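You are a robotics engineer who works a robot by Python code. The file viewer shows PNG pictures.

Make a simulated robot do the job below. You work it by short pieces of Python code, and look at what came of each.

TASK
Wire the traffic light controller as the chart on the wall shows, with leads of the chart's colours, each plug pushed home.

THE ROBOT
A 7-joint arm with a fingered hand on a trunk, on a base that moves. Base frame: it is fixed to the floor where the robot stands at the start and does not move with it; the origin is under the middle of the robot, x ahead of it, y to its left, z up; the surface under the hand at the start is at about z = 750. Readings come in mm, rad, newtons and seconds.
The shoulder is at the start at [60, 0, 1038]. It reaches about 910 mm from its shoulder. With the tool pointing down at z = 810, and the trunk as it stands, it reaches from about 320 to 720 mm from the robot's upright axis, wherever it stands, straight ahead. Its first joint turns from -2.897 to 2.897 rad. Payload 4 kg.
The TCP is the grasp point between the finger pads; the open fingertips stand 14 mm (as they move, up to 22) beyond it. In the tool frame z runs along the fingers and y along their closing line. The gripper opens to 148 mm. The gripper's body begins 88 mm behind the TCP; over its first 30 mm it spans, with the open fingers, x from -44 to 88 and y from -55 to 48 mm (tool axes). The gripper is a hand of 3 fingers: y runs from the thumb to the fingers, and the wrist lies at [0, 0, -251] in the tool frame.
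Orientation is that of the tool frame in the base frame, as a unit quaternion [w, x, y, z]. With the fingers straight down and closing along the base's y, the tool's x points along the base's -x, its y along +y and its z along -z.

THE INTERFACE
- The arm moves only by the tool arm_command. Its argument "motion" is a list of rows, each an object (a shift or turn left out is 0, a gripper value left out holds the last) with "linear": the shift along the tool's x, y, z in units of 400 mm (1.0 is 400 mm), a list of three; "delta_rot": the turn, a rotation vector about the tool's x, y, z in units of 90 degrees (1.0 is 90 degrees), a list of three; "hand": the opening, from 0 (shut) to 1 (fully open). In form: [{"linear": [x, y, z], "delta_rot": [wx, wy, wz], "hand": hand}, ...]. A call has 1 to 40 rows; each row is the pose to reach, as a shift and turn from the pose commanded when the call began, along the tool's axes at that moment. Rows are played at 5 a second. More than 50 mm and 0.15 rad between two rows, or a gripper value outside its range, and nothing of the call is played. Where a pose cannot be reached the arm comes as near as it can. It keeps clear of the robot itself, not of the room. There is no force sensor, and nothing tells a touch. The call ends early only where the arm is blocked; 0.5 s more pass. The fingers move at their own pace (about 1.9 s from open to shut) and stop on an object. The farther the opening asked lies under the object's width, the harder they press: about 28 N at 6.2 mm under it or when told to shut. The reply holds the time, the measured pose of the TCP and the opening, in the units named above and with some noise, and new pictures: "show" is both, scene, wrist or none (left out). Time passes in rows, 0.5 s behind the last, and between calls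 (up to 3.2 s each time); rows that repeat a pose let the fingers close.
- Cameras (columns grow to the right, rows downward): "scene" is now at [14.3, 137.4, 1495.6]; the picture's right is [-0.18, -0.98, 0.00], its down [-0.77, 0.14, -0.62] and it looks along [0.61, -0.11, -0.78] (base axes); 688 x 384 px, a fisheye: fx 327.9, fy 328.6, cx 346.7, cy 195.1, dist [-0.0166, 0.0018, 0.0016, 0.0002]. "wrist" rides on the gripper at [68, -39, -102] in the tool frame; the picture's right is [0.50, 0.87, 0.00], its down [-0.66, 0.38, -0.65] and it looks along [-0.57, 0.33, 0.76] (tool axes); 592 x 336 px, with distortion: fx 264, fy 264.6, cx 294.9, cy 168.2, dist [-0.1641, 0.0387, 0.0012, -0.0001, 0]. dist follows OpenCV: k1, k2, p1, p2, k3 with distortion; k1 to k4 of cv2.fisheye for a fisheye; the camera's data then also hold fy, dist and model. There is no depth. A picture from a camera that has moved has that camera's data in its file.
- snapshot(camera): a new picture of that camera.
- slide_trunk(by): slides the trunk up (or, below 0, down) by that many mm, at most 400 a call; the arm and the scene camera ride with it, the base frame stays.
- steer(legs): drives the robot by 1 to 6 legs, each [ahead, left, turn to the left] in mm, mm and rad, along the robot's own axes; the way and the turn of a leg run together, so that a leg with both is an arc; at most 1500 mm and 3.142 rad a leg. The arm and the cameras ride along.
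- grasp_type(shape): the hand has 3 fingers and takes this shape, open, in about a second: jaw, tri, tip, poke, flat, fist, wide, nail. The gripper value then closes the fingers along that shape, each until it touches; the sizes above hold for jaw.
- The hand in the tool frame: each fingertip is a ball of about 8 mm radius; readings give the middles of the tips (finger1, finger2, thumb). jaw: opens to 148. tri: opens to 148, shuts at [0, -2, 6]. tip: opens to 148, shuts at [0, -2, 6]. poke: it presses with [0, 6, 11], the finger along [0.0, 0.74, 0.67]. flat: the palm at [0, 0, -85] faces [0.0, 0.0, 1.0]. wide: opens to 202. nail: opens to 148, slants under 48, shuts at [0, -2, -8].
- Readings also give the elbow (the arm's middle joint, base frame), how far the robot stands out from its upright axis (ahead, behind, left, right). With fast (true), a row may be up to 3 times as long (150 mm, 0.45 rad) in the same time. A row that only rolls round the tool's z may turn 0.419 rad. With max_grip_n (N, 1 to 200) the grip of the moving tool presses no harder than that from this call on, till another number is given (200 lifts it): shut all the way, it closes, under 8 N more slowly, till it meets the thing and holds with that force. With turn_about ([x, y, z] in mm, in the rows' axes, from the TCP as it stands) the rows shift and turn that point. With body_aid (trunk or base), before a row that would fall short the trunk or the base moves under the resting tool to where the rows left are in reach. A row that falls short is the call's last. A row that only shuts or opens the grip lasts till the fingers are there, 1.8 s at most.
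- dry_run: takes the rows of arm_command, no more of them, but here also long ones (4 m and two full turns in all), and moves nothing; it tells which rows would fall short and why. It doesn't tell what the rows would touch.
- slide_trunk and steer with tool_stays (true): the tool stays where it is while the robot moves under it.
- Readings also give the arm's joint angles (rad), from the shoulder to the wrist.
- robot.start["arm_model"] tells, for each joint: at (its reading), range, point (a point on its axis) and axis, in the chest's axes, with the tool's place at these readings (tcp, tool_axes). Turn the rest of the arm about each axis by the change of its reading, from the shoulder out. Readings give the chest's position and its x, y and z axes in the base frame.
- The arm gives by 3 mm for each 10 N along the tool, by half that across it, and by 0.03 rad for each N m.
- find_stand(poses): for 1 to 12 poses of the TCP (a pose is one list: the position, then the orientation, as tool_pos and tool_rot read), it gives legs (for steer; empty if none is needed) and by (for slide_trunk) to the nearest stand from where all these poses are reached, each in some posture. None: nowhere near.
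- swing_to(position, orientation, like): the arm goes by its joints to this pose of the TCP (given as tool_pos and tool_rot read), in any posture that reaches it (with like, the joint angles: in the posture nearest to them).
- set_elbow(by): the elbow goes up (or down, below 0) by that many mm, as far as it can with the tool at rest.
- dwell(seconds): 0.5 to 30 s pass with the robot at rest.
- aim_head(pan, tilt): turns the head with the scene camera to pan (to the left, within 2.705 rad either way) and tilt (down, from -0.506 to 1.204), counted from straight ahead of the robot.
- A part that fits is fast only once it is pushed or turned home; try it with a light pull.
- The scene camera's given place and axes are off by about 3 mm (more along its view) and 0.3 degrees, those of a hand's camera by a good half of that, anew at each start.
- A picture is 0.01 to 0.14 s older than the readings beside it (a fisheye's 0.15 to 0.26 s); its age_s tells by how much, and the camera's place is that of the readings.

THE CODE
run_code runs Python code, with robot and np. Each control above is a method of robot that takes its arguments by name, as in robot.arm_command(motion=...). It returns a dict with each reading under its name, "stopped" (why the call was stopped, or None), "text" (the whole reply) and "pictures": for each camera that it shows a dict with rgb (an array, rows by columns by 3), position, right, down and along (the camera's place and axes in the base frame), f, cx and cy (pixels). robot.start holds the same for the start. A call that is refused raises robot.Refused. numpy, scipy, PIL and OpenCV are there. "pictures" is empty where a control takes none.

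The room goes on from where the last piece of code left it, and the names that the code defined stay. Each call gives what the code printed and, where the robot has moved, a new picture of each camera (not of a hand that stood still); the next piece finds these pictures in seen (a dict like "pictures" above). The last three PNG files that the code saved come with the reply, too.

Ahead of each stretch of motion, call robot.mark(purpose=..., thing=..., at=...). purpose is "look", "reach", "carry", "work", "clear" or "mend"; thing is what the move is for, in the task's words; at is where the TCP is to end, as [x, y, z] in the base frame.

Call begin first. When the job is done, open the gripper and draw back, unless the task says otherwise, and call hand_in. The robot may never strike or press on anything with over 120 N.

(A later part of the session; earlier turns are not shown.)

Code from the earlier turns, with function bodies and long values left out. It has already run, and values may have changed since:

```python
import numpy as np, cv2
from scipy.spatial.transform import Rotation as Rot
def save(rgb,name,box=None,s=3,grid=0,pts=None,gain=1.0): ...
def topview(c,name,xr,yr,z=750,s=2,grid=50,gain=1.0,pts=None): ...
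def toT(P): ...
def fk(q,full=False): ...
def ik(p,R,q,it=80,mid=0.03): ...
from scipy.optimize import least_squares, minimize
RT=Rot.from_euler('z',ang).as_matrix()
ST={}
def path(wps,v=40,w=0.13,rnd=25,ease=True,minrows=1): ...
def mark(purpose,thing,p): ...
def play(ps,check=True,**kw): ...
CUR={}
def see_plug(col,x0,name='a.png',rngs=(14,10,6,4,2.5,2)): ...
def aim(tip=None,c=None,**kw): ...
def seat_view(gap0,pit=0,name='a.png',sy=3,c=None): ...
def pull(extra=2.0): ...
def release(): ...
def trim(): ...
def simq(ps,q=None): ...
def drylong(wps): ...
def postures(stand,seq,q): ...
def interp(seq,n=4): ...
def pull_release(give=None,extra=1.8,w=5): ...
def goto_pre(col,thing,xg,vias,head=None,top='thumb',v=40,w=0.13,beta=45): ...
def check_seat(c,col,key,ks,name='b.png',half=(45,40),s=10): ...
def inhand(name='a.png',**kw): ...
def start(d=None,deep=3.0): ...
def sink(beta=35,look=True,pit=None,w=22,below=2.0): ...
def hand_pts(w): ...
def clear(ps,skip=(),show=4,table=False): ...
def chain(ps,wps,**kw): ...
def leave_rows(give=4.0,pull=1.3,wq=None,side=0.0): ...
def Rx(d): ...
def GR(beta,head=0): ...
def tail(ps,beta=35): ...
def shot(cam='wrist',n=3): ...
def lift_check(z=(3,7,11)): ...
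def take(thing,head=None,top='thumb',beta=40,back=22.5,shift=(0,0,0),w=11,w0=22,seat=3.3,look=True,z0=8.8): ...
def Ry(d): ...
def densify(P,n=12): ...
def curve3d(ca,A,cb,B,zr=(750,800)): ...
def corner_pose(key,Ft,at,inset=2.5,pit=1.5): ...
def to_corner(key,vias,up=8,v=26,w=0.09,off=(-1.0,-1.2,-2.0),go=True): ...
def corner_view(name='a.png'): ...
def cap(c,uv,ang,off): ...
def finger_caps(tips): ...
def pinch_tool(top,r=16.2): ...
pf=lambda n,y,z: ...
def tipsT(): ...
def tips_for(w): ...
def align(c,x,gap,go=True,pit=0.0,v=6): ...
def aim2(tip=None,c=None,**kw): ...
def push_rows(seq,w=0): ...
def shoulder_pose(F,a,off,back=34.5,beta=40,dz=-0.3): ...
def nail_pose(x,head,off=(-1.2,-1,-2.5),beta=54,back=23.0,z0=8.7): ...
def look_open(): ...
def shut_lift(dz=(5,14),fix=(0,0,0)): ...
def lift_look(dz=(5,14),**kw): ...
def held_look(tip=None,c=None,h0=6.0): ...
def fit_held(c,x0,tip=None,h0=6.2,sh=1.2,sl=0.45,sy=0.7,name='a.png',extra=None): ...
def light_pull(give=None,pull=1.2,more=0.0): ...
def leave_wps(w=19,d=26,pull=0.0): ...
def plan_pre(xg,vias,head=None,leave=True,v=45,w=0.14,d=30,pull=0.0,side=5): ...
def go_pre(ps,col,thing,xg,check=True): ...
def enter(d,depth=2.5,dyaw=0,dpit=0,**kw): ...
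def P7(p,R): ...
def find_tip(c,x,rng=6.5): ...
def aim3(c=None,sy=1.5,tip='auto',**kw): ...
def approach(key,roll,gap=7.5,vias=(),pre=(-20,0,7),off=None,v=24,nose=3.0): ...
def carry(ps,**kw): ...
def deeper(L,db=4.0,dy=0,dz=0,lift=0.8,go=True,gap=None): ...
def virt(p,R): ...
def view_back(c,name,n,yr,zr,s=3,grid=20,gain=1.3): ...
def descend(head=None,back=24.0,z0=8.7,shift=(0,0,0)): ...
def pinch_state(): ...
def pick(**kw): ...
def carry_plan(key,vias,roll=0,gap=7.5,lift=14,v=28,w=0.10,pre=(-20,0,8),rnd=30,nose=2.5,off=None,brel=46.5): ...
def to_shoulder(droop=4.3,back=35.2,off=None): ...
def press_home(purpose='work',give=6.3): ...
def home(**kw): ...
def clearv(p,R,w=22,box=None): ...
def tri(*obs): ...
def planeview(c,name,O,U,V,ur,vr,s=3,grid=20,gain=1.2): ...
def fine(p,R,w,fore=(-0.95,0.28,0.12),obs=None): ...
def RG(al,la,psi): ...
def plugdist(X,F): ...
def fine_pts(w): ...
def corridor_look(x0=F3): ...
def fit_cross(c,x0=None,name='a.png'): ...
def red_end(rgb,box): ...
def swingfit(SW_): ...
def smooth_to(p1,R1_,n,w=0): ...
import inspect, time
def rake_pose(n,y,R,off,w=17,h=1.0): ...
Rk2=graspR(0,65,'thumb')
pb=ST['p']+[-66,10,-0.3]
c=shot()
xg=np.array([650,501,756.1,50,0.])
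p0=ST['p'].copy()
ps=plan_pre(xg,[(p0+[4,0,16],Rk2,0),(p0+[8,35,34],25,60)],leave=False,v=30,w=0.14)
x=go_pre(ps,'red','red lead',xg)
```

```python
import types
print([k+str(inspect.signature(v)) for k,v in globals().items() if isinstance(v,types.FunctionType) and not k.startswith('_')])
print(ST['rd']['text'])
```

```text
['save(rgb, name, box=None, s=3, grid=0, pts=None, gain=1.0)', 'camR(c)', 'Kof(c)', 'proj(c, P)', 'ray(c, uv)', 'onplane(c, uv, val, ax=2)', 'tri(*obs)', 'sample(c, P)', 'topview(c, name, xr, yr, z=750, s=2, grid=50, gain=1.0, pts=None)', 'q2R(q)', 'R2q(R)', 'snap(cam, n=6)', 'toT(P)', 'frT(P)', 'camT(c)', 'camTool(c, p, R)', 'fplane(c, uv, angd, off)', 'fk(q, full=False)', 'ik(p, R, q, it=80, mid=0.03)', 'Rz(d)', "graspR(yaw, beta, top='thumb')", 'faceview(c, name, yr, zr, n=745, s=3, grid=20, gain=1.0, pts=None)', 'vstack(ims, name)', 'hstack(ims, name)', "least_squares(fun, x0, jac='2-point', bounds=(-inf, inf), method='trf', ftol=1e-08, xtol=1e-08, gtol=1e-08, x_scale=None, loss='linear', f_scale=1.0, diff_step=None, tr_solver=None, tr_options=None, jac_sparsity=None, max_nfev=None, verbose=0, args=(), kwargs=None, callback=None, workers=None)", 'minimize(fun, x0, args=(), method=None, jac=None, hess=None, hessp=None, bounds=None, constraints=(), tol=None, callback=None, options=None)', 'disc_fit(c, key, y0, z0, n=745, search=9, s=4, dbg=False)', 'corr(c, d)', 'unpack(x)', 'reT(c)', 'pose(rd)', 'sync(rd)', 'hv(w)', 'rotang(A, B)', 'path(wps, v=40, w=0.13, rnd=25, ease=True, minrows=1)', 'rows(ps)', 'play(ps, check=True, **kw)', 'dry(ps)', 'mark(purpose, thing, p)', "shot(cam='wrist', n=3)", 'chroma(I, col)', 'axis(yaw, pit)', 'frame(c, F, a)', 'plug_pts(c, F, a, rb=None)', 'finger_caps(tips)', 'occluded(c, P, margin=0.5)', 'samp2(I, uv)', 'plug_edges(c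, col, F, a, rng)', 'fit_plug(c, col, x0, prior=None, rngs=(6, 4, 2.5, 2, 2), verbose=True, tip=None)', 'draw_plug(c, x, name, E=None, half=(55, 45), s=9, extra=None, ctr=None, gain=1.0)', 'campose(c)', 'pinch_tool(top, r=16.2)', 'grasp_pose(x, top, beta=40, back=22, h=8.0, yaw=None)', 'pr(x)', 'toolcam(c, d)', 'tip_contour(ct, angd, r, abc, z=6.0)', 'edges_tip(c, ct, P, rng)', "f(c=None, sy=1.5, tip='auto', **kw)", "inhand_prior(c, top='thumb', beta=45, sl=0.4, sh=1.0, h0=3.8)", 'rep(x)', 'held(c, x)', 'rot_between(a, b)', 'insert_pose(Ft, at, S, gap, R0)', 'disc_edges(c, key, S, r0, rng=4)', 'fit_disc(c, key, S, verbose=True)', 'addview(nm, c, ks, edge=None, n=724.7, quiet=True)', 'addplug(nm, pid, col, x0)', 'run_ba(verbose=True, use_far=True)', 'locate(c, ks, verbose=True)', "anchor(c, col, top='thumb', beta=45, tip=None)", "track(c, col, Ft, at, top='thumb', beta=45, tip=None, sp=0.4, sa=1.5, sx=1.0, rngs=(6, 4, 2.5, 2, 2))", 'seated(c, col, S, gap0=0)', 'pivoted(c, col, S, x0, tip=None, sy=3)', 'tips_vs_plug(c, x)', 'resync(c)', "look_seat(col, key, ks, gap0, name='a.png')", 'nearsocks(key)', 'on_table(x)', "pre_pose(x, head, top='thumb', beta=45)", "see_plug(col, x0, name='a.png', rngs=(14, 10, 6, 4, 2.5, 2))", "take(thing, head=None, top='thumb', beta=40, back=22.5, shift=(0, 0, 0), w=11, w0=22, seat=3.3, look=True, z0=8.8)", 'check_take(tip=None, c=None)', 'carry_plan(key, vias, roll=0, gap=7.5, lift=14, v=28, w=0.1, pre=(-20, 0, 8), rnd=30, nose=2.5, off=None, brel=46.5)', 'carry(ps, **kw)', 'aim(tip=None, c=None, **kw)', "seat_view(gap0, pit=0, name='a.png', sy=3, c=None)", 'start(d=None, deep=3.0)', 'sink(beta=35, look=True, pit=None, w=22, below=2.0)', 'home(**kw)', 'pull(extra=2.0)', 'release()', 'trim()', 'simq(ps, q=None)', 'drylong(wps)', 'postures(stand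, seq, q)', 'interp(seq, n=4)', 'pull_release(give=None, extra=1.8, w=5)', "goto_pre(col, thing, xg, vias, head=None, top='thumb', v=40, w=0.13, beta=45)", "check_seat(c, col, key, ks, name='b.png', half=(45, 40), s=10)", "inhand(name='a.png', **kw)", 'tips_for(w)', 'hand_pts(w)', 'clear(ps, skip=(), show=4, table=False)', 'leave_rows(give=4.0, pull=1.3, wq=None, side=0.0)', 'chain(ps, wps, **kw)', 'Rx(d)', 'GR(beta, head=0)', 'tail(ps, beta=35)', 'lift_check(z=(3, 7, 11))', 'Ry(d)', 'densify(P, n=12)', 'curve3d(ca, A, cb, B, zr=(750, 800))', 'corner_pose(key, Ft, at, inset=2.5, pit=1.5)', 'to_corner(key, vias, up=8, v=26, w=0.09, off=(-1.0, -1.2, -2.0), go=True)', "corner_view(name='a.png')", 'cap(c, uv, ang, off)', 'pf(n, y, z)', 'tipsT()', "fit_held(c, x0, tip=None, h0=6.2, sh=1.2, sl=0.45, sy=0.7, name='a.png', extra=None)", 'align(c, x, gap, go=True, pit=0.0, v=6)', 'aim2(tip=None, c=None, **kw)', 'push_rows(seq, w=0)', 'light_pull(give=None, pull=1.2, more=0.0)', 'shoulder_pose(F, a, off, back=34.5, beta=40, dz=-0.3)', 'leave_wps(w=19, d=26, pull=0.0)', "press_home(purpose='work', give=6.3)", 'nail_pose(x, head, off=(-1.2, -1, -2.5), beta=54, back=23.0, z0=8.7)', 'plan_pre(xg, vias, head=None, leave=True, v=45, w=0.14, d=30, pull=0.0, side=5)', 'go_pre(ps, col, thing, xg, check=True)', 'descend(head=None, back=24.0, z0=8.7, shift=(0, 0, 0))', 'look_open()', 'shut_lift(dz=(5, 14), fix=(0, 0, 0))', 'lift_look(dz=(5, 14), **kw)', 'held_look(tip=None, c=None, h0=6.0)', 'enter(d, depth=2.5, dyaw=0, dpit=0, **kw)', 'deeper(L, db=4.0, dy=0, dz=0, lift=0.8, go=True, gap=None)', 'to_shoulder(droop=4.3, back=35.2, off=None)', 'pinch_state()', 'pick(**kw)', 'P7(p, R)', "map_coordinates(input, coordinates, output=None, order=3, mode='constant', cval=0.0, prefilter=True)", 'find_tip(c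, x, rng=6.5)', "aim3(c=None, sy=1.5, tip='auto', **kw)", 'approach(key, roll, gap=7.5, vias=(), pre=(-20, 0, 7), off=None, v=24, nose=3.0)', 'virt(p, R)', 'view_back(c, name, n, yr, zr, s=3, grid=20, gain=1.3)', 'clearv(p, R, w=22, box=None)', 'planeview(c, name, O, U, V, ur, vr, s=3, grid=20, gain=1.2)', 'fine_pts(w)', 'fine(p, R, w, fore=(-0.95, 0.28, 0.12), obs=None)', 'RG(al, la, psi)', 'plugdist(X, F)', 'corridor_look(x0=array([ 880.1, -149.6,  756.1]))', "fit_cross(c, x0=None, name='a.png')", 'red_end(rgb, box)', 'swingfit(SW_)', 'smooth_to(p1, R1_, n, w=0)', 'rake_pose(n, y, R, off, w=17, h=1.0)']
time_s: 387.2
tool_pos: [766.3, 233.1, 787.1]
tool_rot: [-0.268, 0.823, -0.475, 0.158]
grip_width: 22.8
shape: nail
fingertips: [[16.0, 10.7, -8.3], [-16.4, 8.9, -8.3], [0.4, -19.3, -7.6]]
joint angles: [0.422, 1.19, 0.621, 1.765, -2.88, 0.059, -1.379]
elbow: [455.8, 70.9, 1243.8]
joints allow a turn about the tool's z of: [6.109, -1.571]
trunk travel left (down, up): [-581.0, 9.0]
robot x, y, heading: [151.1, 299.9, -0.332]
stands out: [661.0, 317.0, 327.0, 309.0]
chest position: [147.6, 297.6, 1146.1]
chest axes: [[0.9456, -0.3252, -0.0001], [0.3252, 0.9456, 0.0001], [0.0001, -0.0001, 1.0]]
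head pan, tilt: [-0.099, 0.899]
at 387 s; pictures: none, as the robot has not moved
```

```python
q0=np.array(ST['rd']['joint angles']); o=fk(q0); print(o); print(fk(q0,True)); print(ST['p'],ST['R'])
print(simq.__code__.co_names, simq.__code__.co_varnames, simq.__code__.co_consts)
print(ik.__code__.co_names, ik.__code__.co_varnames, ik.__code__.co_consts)
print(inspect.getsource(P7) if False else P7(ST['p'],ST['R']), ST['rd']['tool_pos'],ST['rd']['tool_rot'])
```

```text
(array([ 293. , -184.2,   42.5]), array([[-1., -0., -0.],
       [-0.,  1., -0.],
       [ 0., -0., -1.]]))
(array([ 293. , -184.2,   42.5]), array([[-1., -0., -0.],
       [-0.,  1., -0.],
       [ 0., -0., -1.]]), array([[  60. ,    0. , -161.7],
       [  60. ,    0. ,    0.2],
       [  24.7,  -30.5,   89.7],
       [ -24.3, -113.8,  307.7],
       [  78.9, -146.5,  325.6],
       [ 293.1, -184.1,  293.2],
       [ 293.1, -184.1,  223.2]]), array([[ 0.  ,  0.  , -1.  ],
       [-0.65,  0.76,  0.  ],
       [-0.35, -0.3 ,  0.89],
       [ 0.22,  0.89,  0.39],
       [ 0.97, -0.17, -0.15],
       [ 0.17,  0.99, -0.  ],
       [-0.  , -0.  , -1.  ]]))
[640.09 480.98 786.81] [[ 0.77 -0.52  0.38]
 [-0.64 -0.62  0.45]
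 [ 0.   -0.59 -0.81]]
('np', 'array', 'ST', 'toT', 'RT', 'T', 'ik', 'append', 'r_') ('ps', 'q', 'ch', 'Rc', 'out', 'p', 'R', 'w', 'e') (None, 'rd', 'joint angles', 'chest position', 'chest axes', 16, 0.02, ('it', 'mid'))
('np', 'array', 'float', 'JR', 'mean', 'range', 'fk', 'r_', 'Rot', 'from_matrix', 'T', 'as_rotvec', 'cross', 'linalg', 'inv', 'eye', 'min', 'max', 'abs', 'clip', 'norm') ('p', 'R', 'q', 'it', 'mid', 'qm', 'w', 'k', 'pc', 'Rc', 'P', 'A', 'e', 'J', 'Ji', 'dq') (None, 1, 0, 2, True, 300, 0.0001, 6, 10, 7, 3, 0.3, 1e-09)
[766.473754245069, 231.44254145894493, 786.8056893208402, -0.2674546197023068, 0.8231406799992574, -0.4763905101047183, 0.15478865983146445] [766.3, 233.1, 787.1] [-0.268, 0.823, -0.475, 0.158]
at 387 s; pictures: none, as the robot has not moved
```

```python
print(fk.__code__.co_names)
q0=np.array(robot.start['arm_model']['at'])
qn=np.array(ST['rd']['joint angles'])
def chestT():
    ch=toT(np.array(ST['rd']['chest position'])); Rc=RT.T@np.array(ST['rd']['chest axes']).T if True else None
    return ch,Rc
ch,Rc=chestT(); pc,Rcc=fk(qn); print(ch,Rc); print(ch+Rc@pc, Rc@Rcc, ST['p'])
Rc2=RT@np.array(ST['rd']['chest axes']).T; print(ch+Rc2@pc)
```

```text
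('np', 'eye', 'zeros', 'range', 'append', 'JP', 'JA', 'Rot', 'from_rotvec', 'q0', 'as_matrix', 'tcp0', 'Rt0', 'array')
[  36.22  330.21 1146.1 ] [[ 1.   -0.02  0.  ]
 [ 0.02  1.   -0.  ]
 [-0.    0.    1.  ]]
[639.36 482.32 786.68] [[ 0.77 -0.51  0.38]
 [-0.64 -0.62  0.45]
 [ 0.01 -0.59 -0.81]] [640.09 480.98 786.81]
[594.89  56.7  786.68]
at 387 s; pictures: none, as the robot has not moved
```

```python
def fkT(q):
    ch,Rc=chestT(); p,R=fk(np.array(q)); return ch+Rc@p,Rc@R
def ikT(p,R,q,**kw):
    ch,Rc=chestT(); return ik(Rc.T@(p-ch),Rc.T@R,np.array(q,float),**kw)
def elbowT(q):
    ch,Rc=chestT(); return ch+Rc@fk(np.array(q),True)[2][3]
def ik3(p,R,q,q3):
    q=np.array(q,float); idx=[0,1,3,4,5,6]
    def res(v):
        qq=q.copy(); qq[idx]=v; qq[2]=q3; a,B=fkT(qq); return np.r_[a-p,300*Rot.from_matrix(B@R.T).as_rotvec()]
    r=least_squares(res,q[idx]); q[idx]=r.x; q[2]=q3; return q,np.linalg.norm(r.fun)
pn,Rn=fkT(qn)
for q3 in (0.5,0.4,0.3,0.15,0,-0.2,-0.4,-0.6):
    qt,e=ik3(ST['p'],ST['R'],[0.7*q3,1.15,q3,1.75,-1.5,-0.6,-2.3],q3)
    P=[fkT(qn+(qt-qn)*f) for f in np.linspace(0,1,21)]
    dev=np.array([p-pn for p,R in P]); print(q3,qt.round(2),round(e,2),'elbow',elbowT(qt).round(0),'dev',dev.min(0).round(0),dev.max(0).round(0))
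    clear([(p,R,22) for p,R in P],table=True)
```

```text
0.5 [ 0.33  1.14  0.5   1.76 -1.04 -0.09 -3.13] 0.0 elbow [ 405.  250. 1258.] dev [-14.  -2.  -7.] [1. 2. 0.]
clear: [(21.9, 'table', 'f1.1', 9), (39.5, 'hPEA', 'cam', 20), (43.2, 'CTL', 'cam', 20), (56.4, 'PEA', 'th.1', 20)]
0.4 [ 0.26  1.1   0.4   1.76 -1.23 -0.17 -2.87] 0.0 elbow [ 407.  271. 1268.] dev [-21.  -3. -11.] [1. 2. 0.]
clear: [(17.8, 'table', 'f1.1', 9), (39.5, 'hPEA', 'cam', 20), (43.2, 'CTL', 'cam', 20), (56.4, 'PEA', 'th.1', 20)]
0.3 [ 0.18  1.08  0.3   1.76 -1.28 -0.24 -2.76] 0.0 elbow [ 407.  293. 1274.] dev [-28.  -3. -16.] [1. 2. 0.]
clear: [(12.8, 'table', 'f1.1', 10), (39.5, 'hPEA', 'cam', 20), (43.2, 'CTL', 'cam', 20), (56.2, 'PEA', 'cam', 6)]
0.15 [ 0.06  1.05  0.15  1.76 -1.3  -0.35 -2.65] 0.0 elbow [ 407.  325. 1281.] dev [-40.  -4. -25.] [1. 1. 0.]
clear: [(3.7, 'table', 'f1.1', 10), (39.5, 'hPEA', 'cam', 20), (43.2, 'CTL', 'cam', 20), (55.5, 'PEA', 'cam', 4)]
0 [-0.06  1.05  0.    1.76 -1.28 -0.45 -2.57] 0.0 elbow [ 405.  357. 1283.] dev [-54.  -5. -36.] [1. 0. 0.]
clear: [(-6.8, 'table', 'f1.1', 10), (39.5, 'hPEA', 'cam', 20), (43.2, 'CTL', 'cam', 20), (54.8, 'PEA', 'cam', 17)]
-0.2 [-0.22  1.06 -0.2   1.76 -1.24 -0.59 -2.49] 0.0 elbow [ 400.  399. 1279.] dev [-74.  -8. -51.] [1. 0. 0.]
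clear: [(-22.9, 'table', 'f1.1', 10), (39.5, 'hPEA', 'cam', 20), (43.2, 'CTL', 'cam', 20), (53.7, 'PEA', 'cam', 18)]
-0.4 [-0.38  1.1  -0.4   1.76 -1.19 -0.73 -2.4 ] 0.0 elbow [ 393.  441. 1268.] dev [-97. -14. -70.] [1. 0. 0.]
clear: [(-41.4, 'table', 'f1.1', 10), (39.5, 'hPEA', 'cam', 20), (43.2, 'CTL', 'cam', 20), (53.1, 'PEA', 'cam', 18)]
-0.6 [-0.53  1.18 -0.6   1.76 -1.13 -0.88 -2.31] 0.0 elbow [ 382.  483. 1247.] dev [-125.  -24.  -90.] [1. 0. 0.]
clear: [(-62.4, 'table', 'f1.1', 10), (39.5, 'hPEA', 'cam', 20), (42.9, 'CTL', 'cam', 19), (52.1, 'PEA', 'cam', 19)]
at 387 s; pictures: none, as the robot has not moved
```

```python
xr=CUR['x'].copy(); pg,Rg=nail_pose(xr,xr[3]); pB=pg-Rg[:,2]*22.5+[0,0,15]+Rg[:,0]*3
qt,e=ik3(pB,Rg,[0.2,1.1,0.3,1.75,-1.3,-0.3,-2.7],0.28); print(pB,qt,e)
P=[fkT(qn+(qt-qn)*f) for f in np.linspace(0,1,21)]; clear([(p,R,22) for p,R in P],table=True)
v7=P7(pB,Rg); mark('reach','red lead',pB)
rd=robot.swing_to(position=[float(t) for t in v7[:3]],orientation=[float(t) for t in v7[3:]],like=[float(t) for t in qt]); print(rd['text'])
ST.update(p=pB.copy(),R=Rg.copy(),rd=rd)
_=see_plug('red',xr[:5])
```

```text
[635.08 477.56 792.81] [ 0.18  1.06  0.28  1.76 -1.5  -0.28 -2.6 ] 2.66704351987581e-13
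clear: [(14.5, 'table', 'f1.1', 9), (40.2, 'hPEA', 'cam', 20), (44.9, 'CTL', 'cam', 1), (56.8, 'PEA', 'cam', 5)]
time_s: 389.1
tool_pos: [761.1, 229.8, 792.4]
tool_rot: [-0.271, 0.838, -0.451, 0.147]
grip_width: 22.8
shape: nail
fingertips: [[16.0, 10.7, -8.3], [-16.4, 8.9, -8.3], [0.4, -19.3, -7.6]]
joint angles: [0.168, 1.061, 0.264, 1.756, -1.491, -0.286, -2.595]
elbow: [479.6, 137.0, 1278.4]
trunk travel left (down, up): [-581.0, 9.0]
robot x, y, heading: [151.1, 299.9, -0.332]
stands out: [663.0, 317.0, 327.0, 309.0]
chest position: [147.9, 297.9, 1147.3]
chest axes: [[0.9456, -0.3252, -0.0001], [0.3252, 0.9456, -0.0001], [0.0001, 0.0001, 1.0]]
head pan, tilt: [-0.099, 0.899]
cam pose - cmd [ 0.94  0.57 -0.42] [-0.08  0.12 -0.21]
plug [647.34 497.48 756.09  53.51  -0.02   0.02] sd [0.13 0.26 0.4  0.53 0.69 0.1 ] n [35, 13, 0, 18] rms 0.48
at 389 s; pictures: scene, wrist, a.png
```

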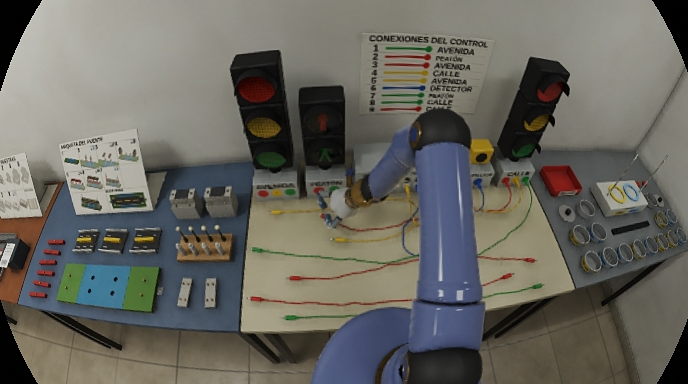

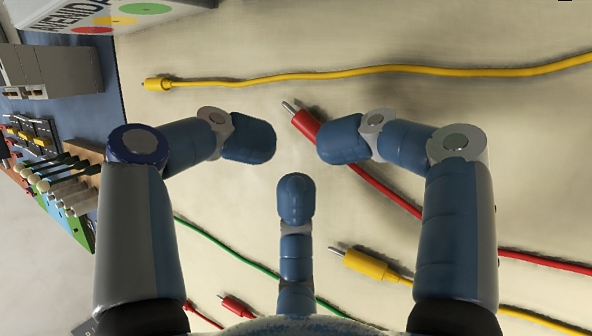

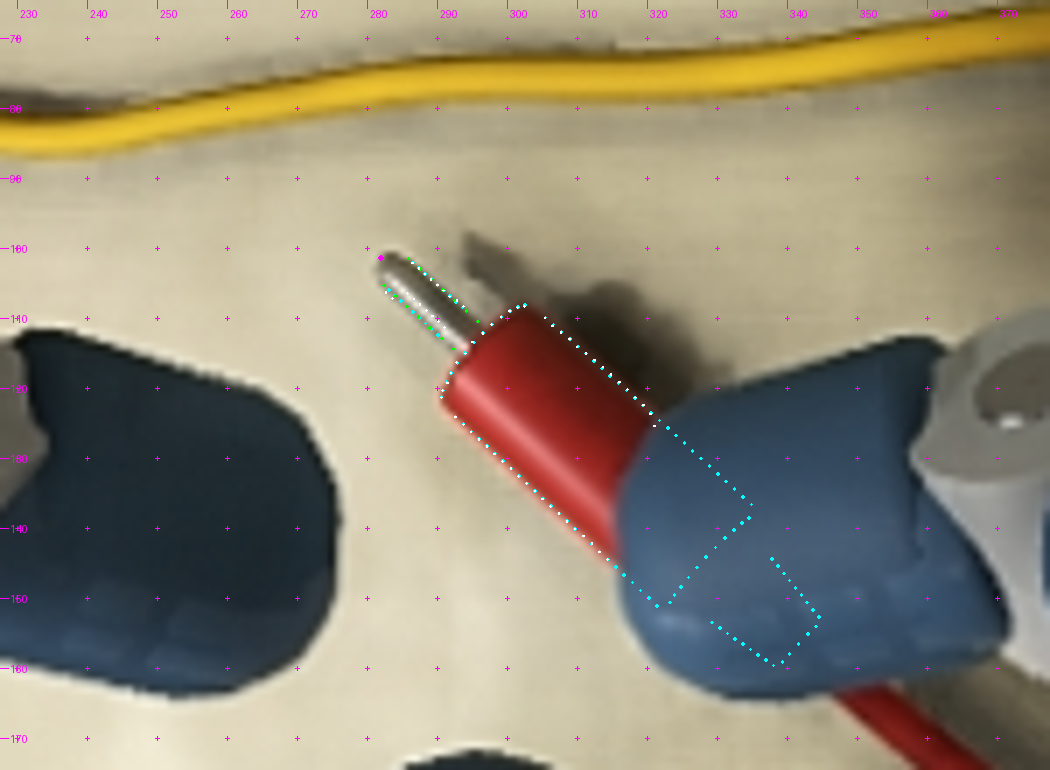

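```python
x=pick(); print(x)
```

```text
clear: [(34.8, 'CTL', 'cam', 0), (34.9, 'hPEA', 'cam', 0)]
t=390.6 rows=6 p=[640.28 486.33 758.5 ] err=[ 0.44 -1.71  0.99] rot=[-0.11  0.22 -0.04] w=22.8 tips=[[15.9, 8.7, -8.9], [-16.4, 8.9, -8.3], [0.4, -19.3, -7.6]] q=[0.138, 1.157, 0.255, 1.681, -1.405, -0.284, -2.683]
cam pose - cmd [ 0.85 -1.96  0.94] [-0.04  0.16  0.12]
plug [647.61 495.92 756.05  53.46   0.05   0.11] sd [0.19 0.31 0.5  0.46 0.67 0.1 ] n [57, 8, 14, 9] rms 0.41
  tip behind front 24.2 offset [13.04 -9.67  4.51] dist 16.9
  tip behind front 24.1 offset [-12.91   9.56   3.96] dist 16.5
  tip behind front 0.8 offset [ 0.55 -0.43 19.87] dist 19.9
pinch: back 24.2 left -0.1 height 10.2
nominal pinch 24.2 -0.3 9.4
t=391.3 rows=1 p=[639.51 486.68 756.8 ] err=[-0.24 -1.64  0.49] rot=[-0.25 -0.01 -0.02] w=10.9 tips=[[13.1, 6.4, -6.4], [-11.7, 6.0, -7.2], [0.2, -14.4, -8.1]] q=[0.136, 1.159, 0.253, 1.681, -1.395, -0.283, -2.691]
cam pose - cmd [-1.21 -0.26  0.75] [-0.08  0.09  0.07]
plug [646.63 498.59 755.92  54.64   0.35   0.03] sd [0.26 0.44 0.68 1.08 1.74 0.13] n [45, 4, 12, 10] rms 0.42
  tip behind front 22.4 offset [10.13 -7.21  2.71] dist 12.7
  tip behind front 22.1 offset [-10.1    7.14   3.6 ] dist 12.9
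  tip behind front 6.2 offset [-0.19  0.02 16.18] dist 16.2
t=392.3 rows=2 p=[640.23 489.08 771.  ] err=[ 0.48  0.76 -0.51] rot=[-0.15 -0.03 -0.01] w=9.0 tips=[[11.5, 5.1, -8.2], [-12.2, 5.7, -8.0], [0.5, -11.0, -10.0]] q=[0.141, 1.126, 0.26, 1.702, -1.429, -0.281, -2.651]
cam pose - cmd [ 0.63 -0.12 -2.08] [-0.    0.06  0.17]
plug [648.51 499.85 767.11  53.72  -0.8    0.21] sd [0.22 0.3  0.53 0.56 0.92 0.11] n [39, 6, 9, 16] rms 0.45
held: back 23.4 lat 0.1 up -5.4 yaw 0.0 pitch -0.8 tip in tool [ -0.35 -21.35  18.6 ]
[648.51 499.85 767.11  53.72  -0.8    0.21]
at 392 s; pictures: scene, wrist, b.png, a.png
```

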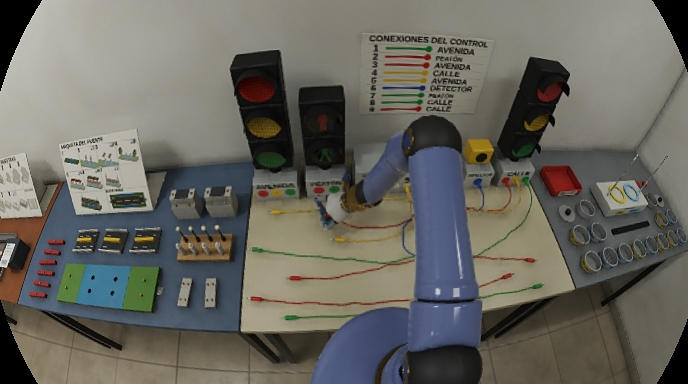

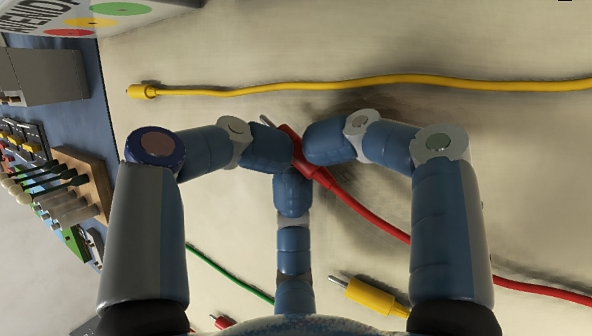

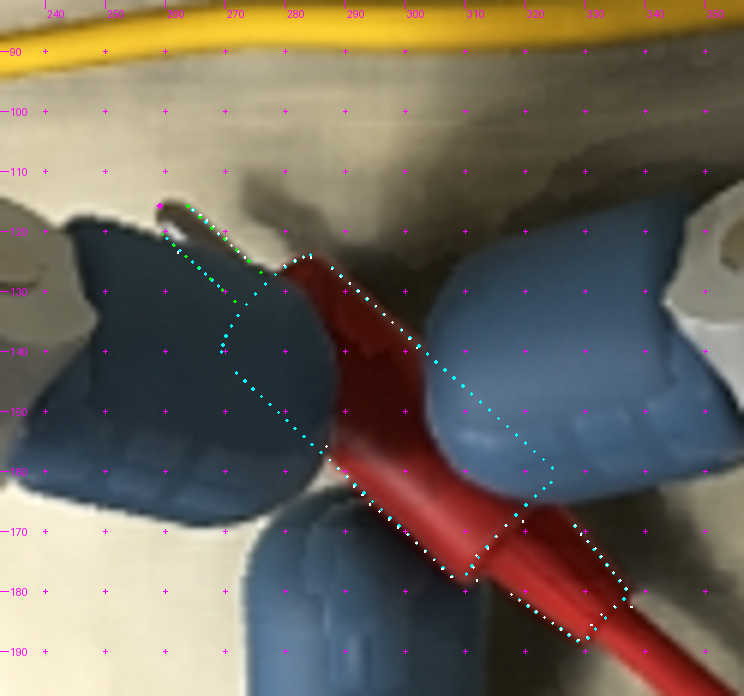

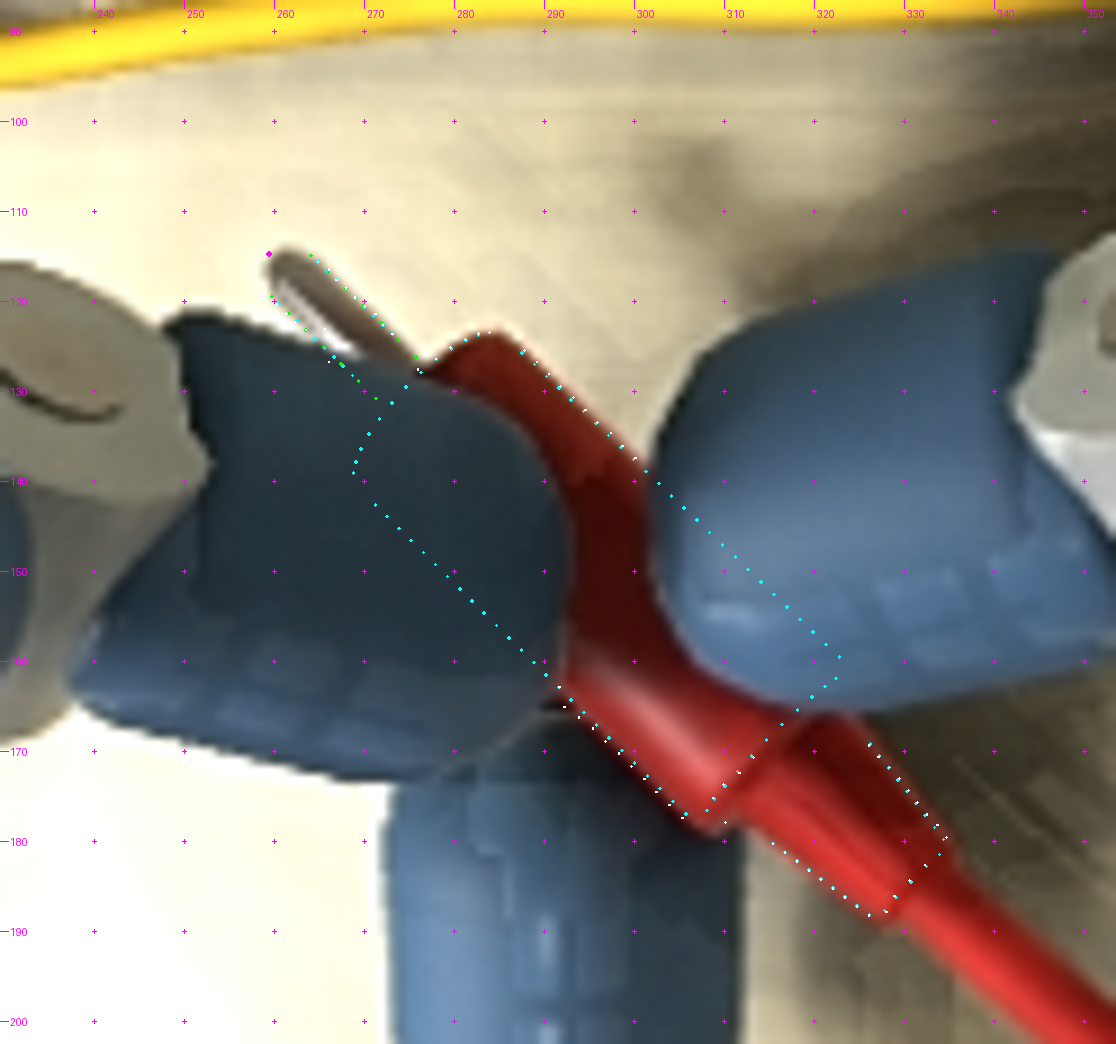

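```python
CUR['ks']=['s9']
ps=carry_plan('s9',[((628,430,825),42,6,52),((622,300,865),18,17,48),((630,150,848),2,26,45),((648,84,815),0,27,44)],roll=27,v=26)
print(len(ps)); print(simq(ps)[::3])
```

```text
pI [684.62  73.88 792.43]
clear: [(14.6, 's8', 'f2.0', 21), (18.8, 'CTL', 'th.1', 21), (22.0, 'table', 'f2.0', 0), (35.0, 'hPEA', 'cam', 0)]
22 rows; every row is in reach
fingertips at the last pose, as now bent (base frame): [[656.0, -174.0, 789.0], [663.0, -154.0, 800.0], [666.0, -173.0, 806.0]]
q range [ 0.11  0.86 -0.25  1.32 -1.44 -0.95 -2.61  0.  ] [ 0.56  1.3   0.22  1.98 -1.27 -0.31 -1.8   0.  ] end [ 0.55  1.3  -0.25  1.32 -1.4  -0.94 -1.8   0.  ]
22
[[ 0.11  1.1   0.22  1.71 -1.44 -0.31 -2.61  0.  ]
 [ 0.14  0.97  0.11  1.85 -1.38 -0.44 -2.5   0.  ]
 [ 0.21  0.89  0.    1.95 -1.3  -0.59 -2.41  0.  ]
 [ 0.29  0.86 -0.09  1.98 -1.27 -0.71 -2.28  0.  ]
 [ 0.38  0.93 -0.16  1.91 -1.29 -0.83 -2.17  0.  ]
 [ 0.48  1.02 -0.21  1.79 -1.31 -0.91 -2.05  0.  ]
 [ 0.55  1.18 -0.24  1.54 -1.37 -0.95 -1.92  0.  ]
 [ 0.55  1.3  -0.25  1.32 -1.4  -0.94 -1.8   0.  ]]
at 392 s; pictures: scene, wrist
```

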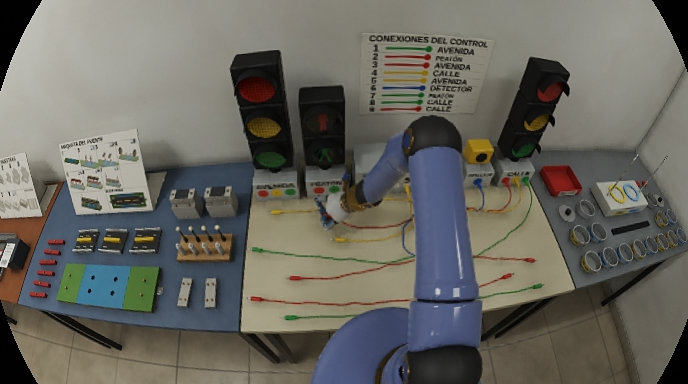

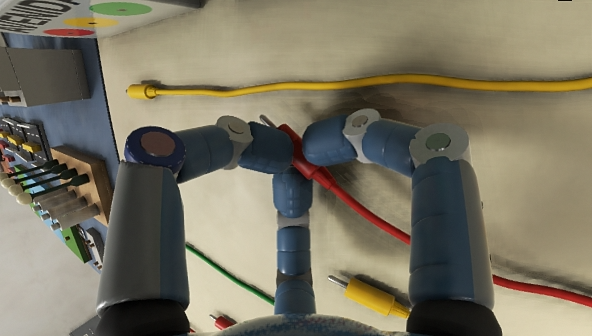

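```python
k=[i for i,(p,R,w) in enumerate(ps) if p[1]<160][0]; print(k,ps[k][0]); psR=ps
mark('carry','red lead to socket 9',CUR['pI']); play(ps[:k+1],max_grip_n=10)
x=held_look()
cs=shot('scene'); save(cs['rgb'],'s.png',box=(320,150,560,280),s=5)
```

```text
15 [631.37 152.2  845.64]
t=396.0 rows=16 p=[631.67 149.94 843.8 ] err=[ 0.31 -2.26 -1.84] rot=[ 0.08 -0.08  0.24] w=8.0 tips=[[11.5, 5.1, -8.2], [-11.0, 4.8, -7.6], [0.3, -11.4, -8.9]] q=[0.77, 1.016, 0.143, 1.78, -1.475, -0.668, -2.107]
cam pose - cmd [-1.01 -1.7  -1.82] [ 0.15 -0.05  0.31]
plug [644.75 151.6  841.68   2.53  -1.26   0.28] sd [0.23 0.52 0.31 0.84 0.53 0.11] n [38, 7, 10, 18] rms 0.54
held: back 23.6 lat -0.0 up -3.7 yaw -1.1 pitch -9.9 tip in tool [  0.9  -18.46  21.73]
at 396 s; pictures: scene, wrist, a.png, s.png
```

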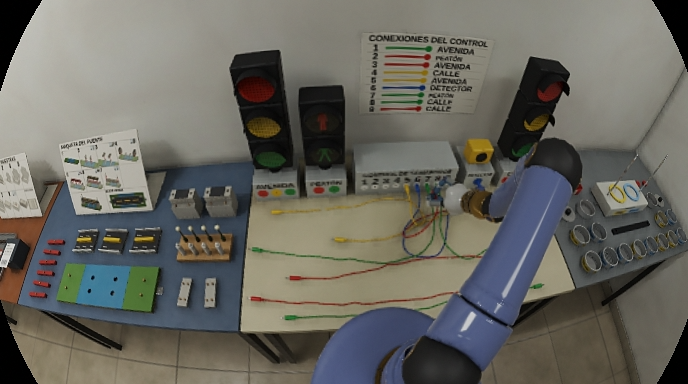

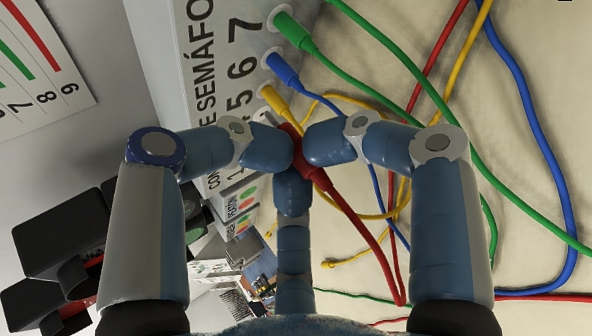

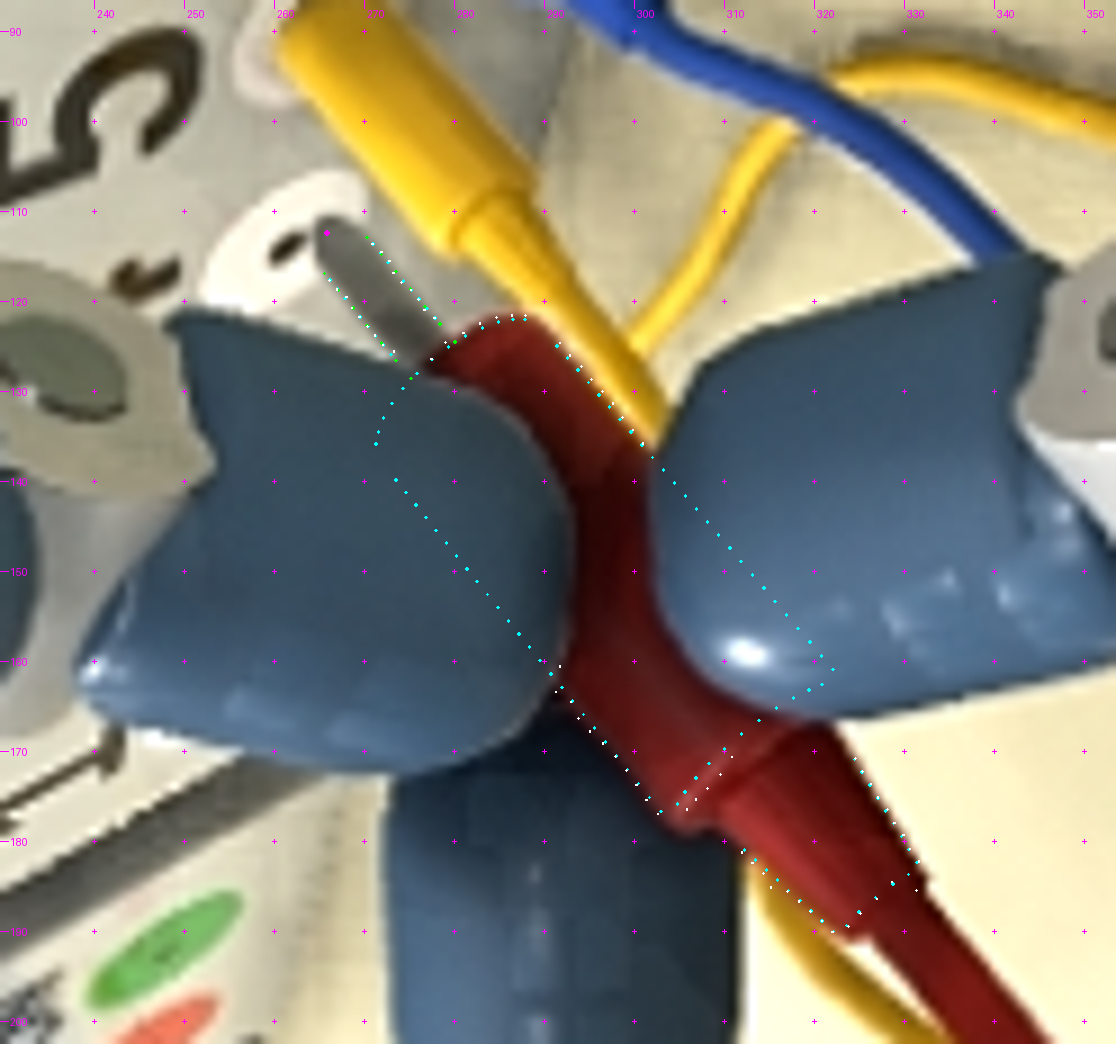

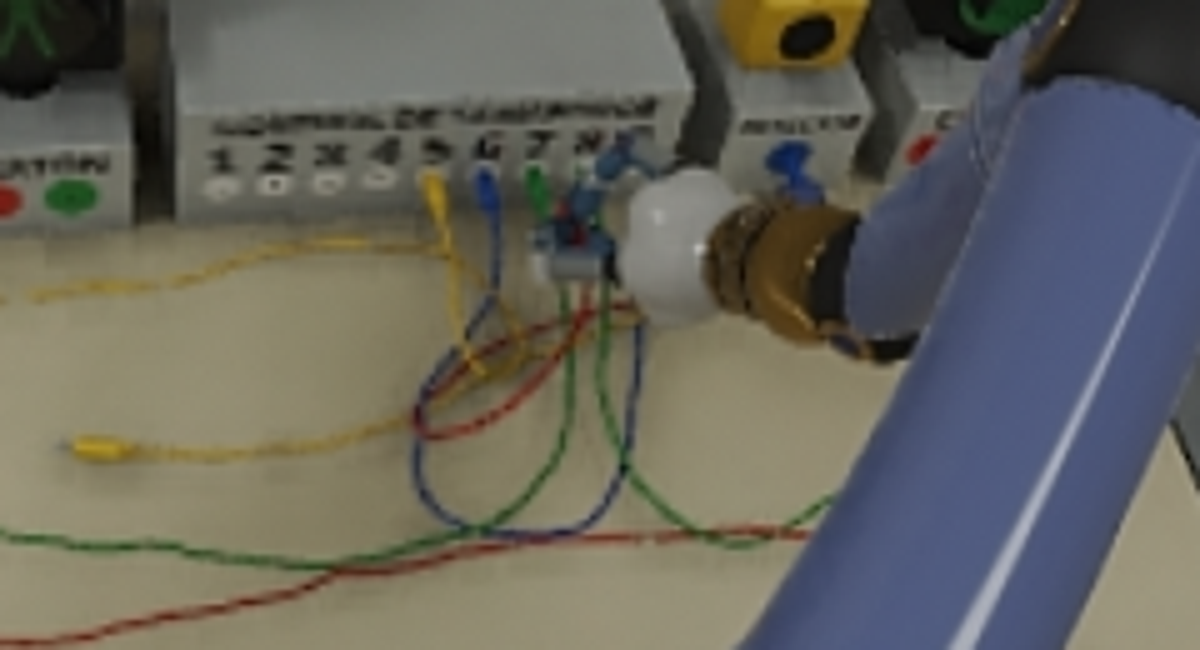

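```python
rest=[psR[k]]+psR[k+1:]
ps=[(0.5*(psR[k][0]+psR[k+1][0]),psR[k][1],0)]+psR[k+1:]
mark('carry','red lead to socket 9',CUR['pI']); play(ps)
c=shot(); save(c['rgb'],'w.png',s=2,gain=1.2)
d=aim3(c=c)
cs=shot('scene'); save(cs['rgb'],'s.png',box=(320,150,560,280),s=5)
```

```text
t=397.7 rows=7 p=[685.42  73.57 791.9 ] err=[ 0.81 -0.32 -0.53] rot=[0.18 0.03 0.1 ] w=8.0 tips=[[11.5, 5.1, -8.2], [-11.0, 4.8, -7.6], [0.3, -11.4, -8.9]] q=[0.756, 1.285, 0.072, 1.318, -1.656, -0.733, -1.803]
cam pose - cmd [-0.85 -0.5  -0.18] [0.22 0.17 0.26]
plug [698.23  72.91 790.61  -3.88   0.64   0.11] sd [0.25 0.56 0.33 1.37 0.77 0.11] n [38, 7, 11, 18] rms 0.56
held: back 23.4 lat 0.3 up -4.1 yaw -3.3 pitch -7.4 tip in tool [  2.02 -19.36  20.82]
tip edge at 5.5 strength 144 others [(np.float64(0.0), 113)]
sockets shift [-2.23  0.31 -0.29  0.03] sd [0.42 0.55 0.31 0.05] [('s9', 48)] expected [-0.83 -0.09  0.17]
plug [698.16  70.5  792.01  -9.15   3.63   0.08] sd [0.23 0.42 0.24 0.86 0.49 0.11] n [38, 7, 11, 18] rms 0.82
held: back 23.3 lat 0.1 up -3.9 yaw -6.6 pitch -2.3 tip in tool [  4.32 -21.75  18.15]
hole - pin tip [ 7.49  6.4  -3.09] plug yaw,pitch [-9.15  3.63]
at 398 s; pictures: scene, wrist, w.png, a.png, s.png
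```

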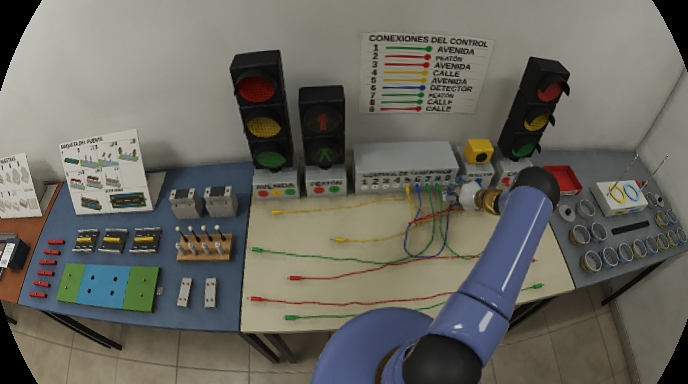

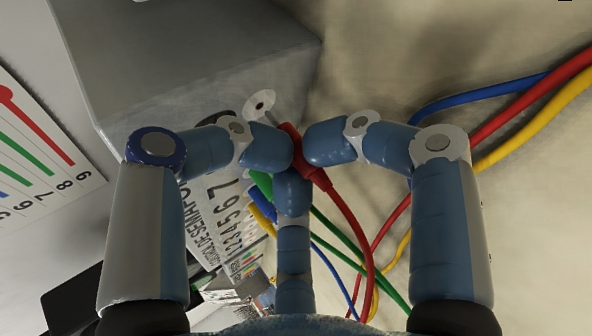

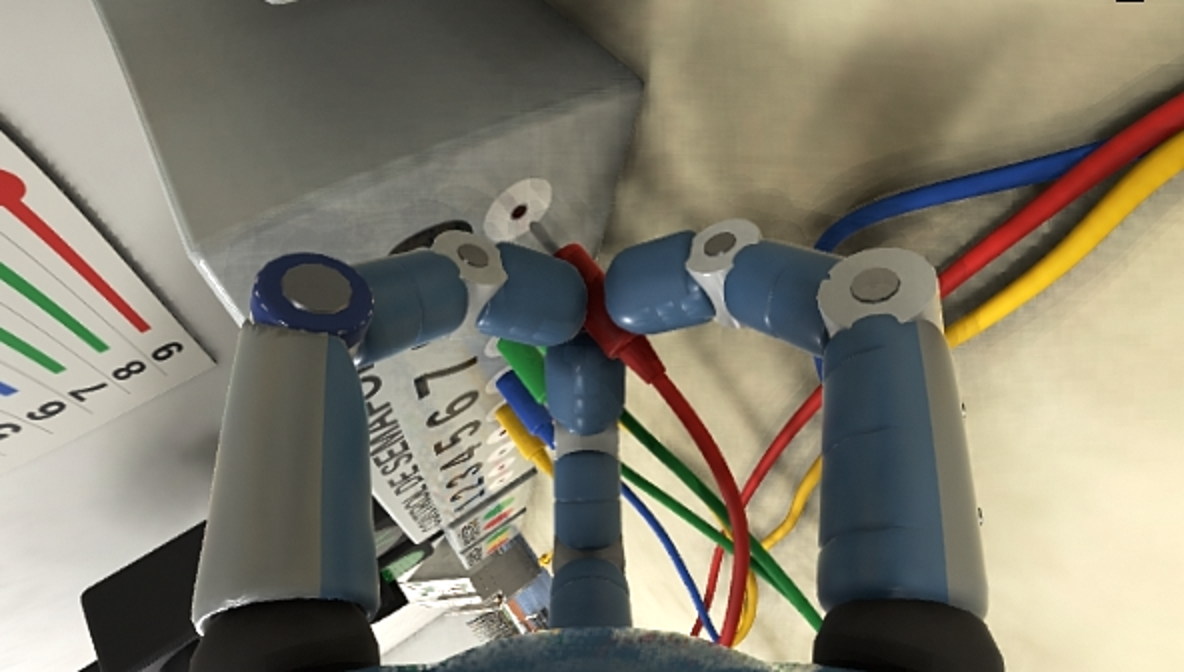

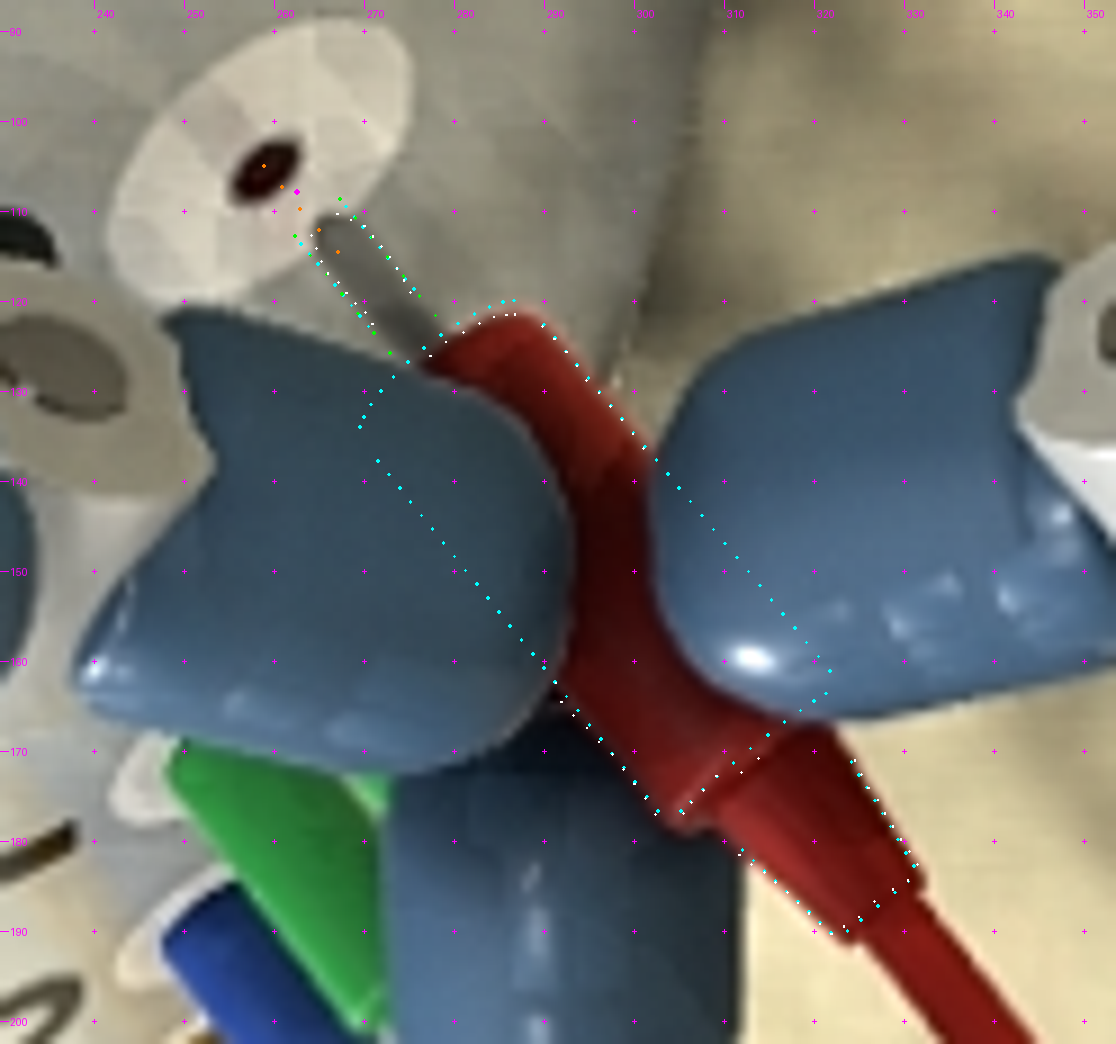

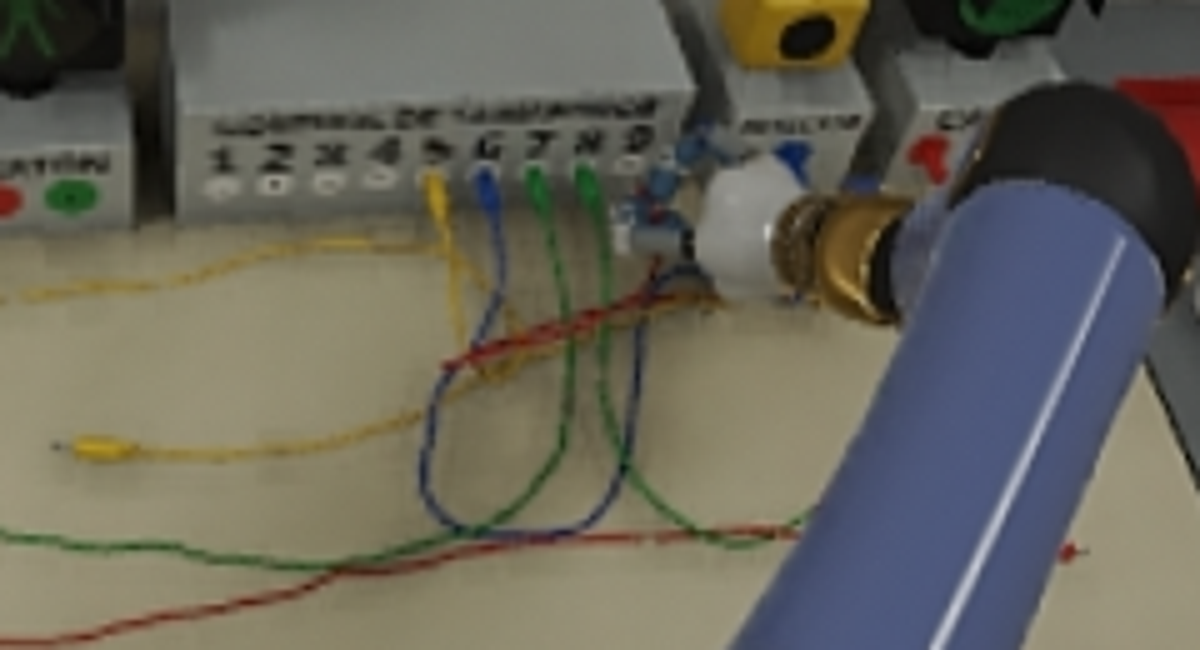

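```python
d=aim3(c=CUR['ca'],tip=(265.7,111.7))
```

```text
sockets shift [-2.23  0.31 -0.29  0.03] sd [0.42 0.55 0.31 0.05] [('s9', 48)] expected [-0.83 -0.09  0.17]
plug [698.25  73.58 790.26  -1.53  -0.62   0.16] sd [0.25 0.44 0.26 0.73 0.42 0.11] n [38, 7, 11, 18] rms 0.6
held: back 23.6 lat 0.1 up -3.8 yaw -1.8 pitch -9.5 tip in tool [  1.21 -18.56  21.66]
hole - pin tip [ 7.2   1.47 -0.3 ] plug yaw,pitch [-1.53 -0.62]
at 398 s; pictures: a.png
```

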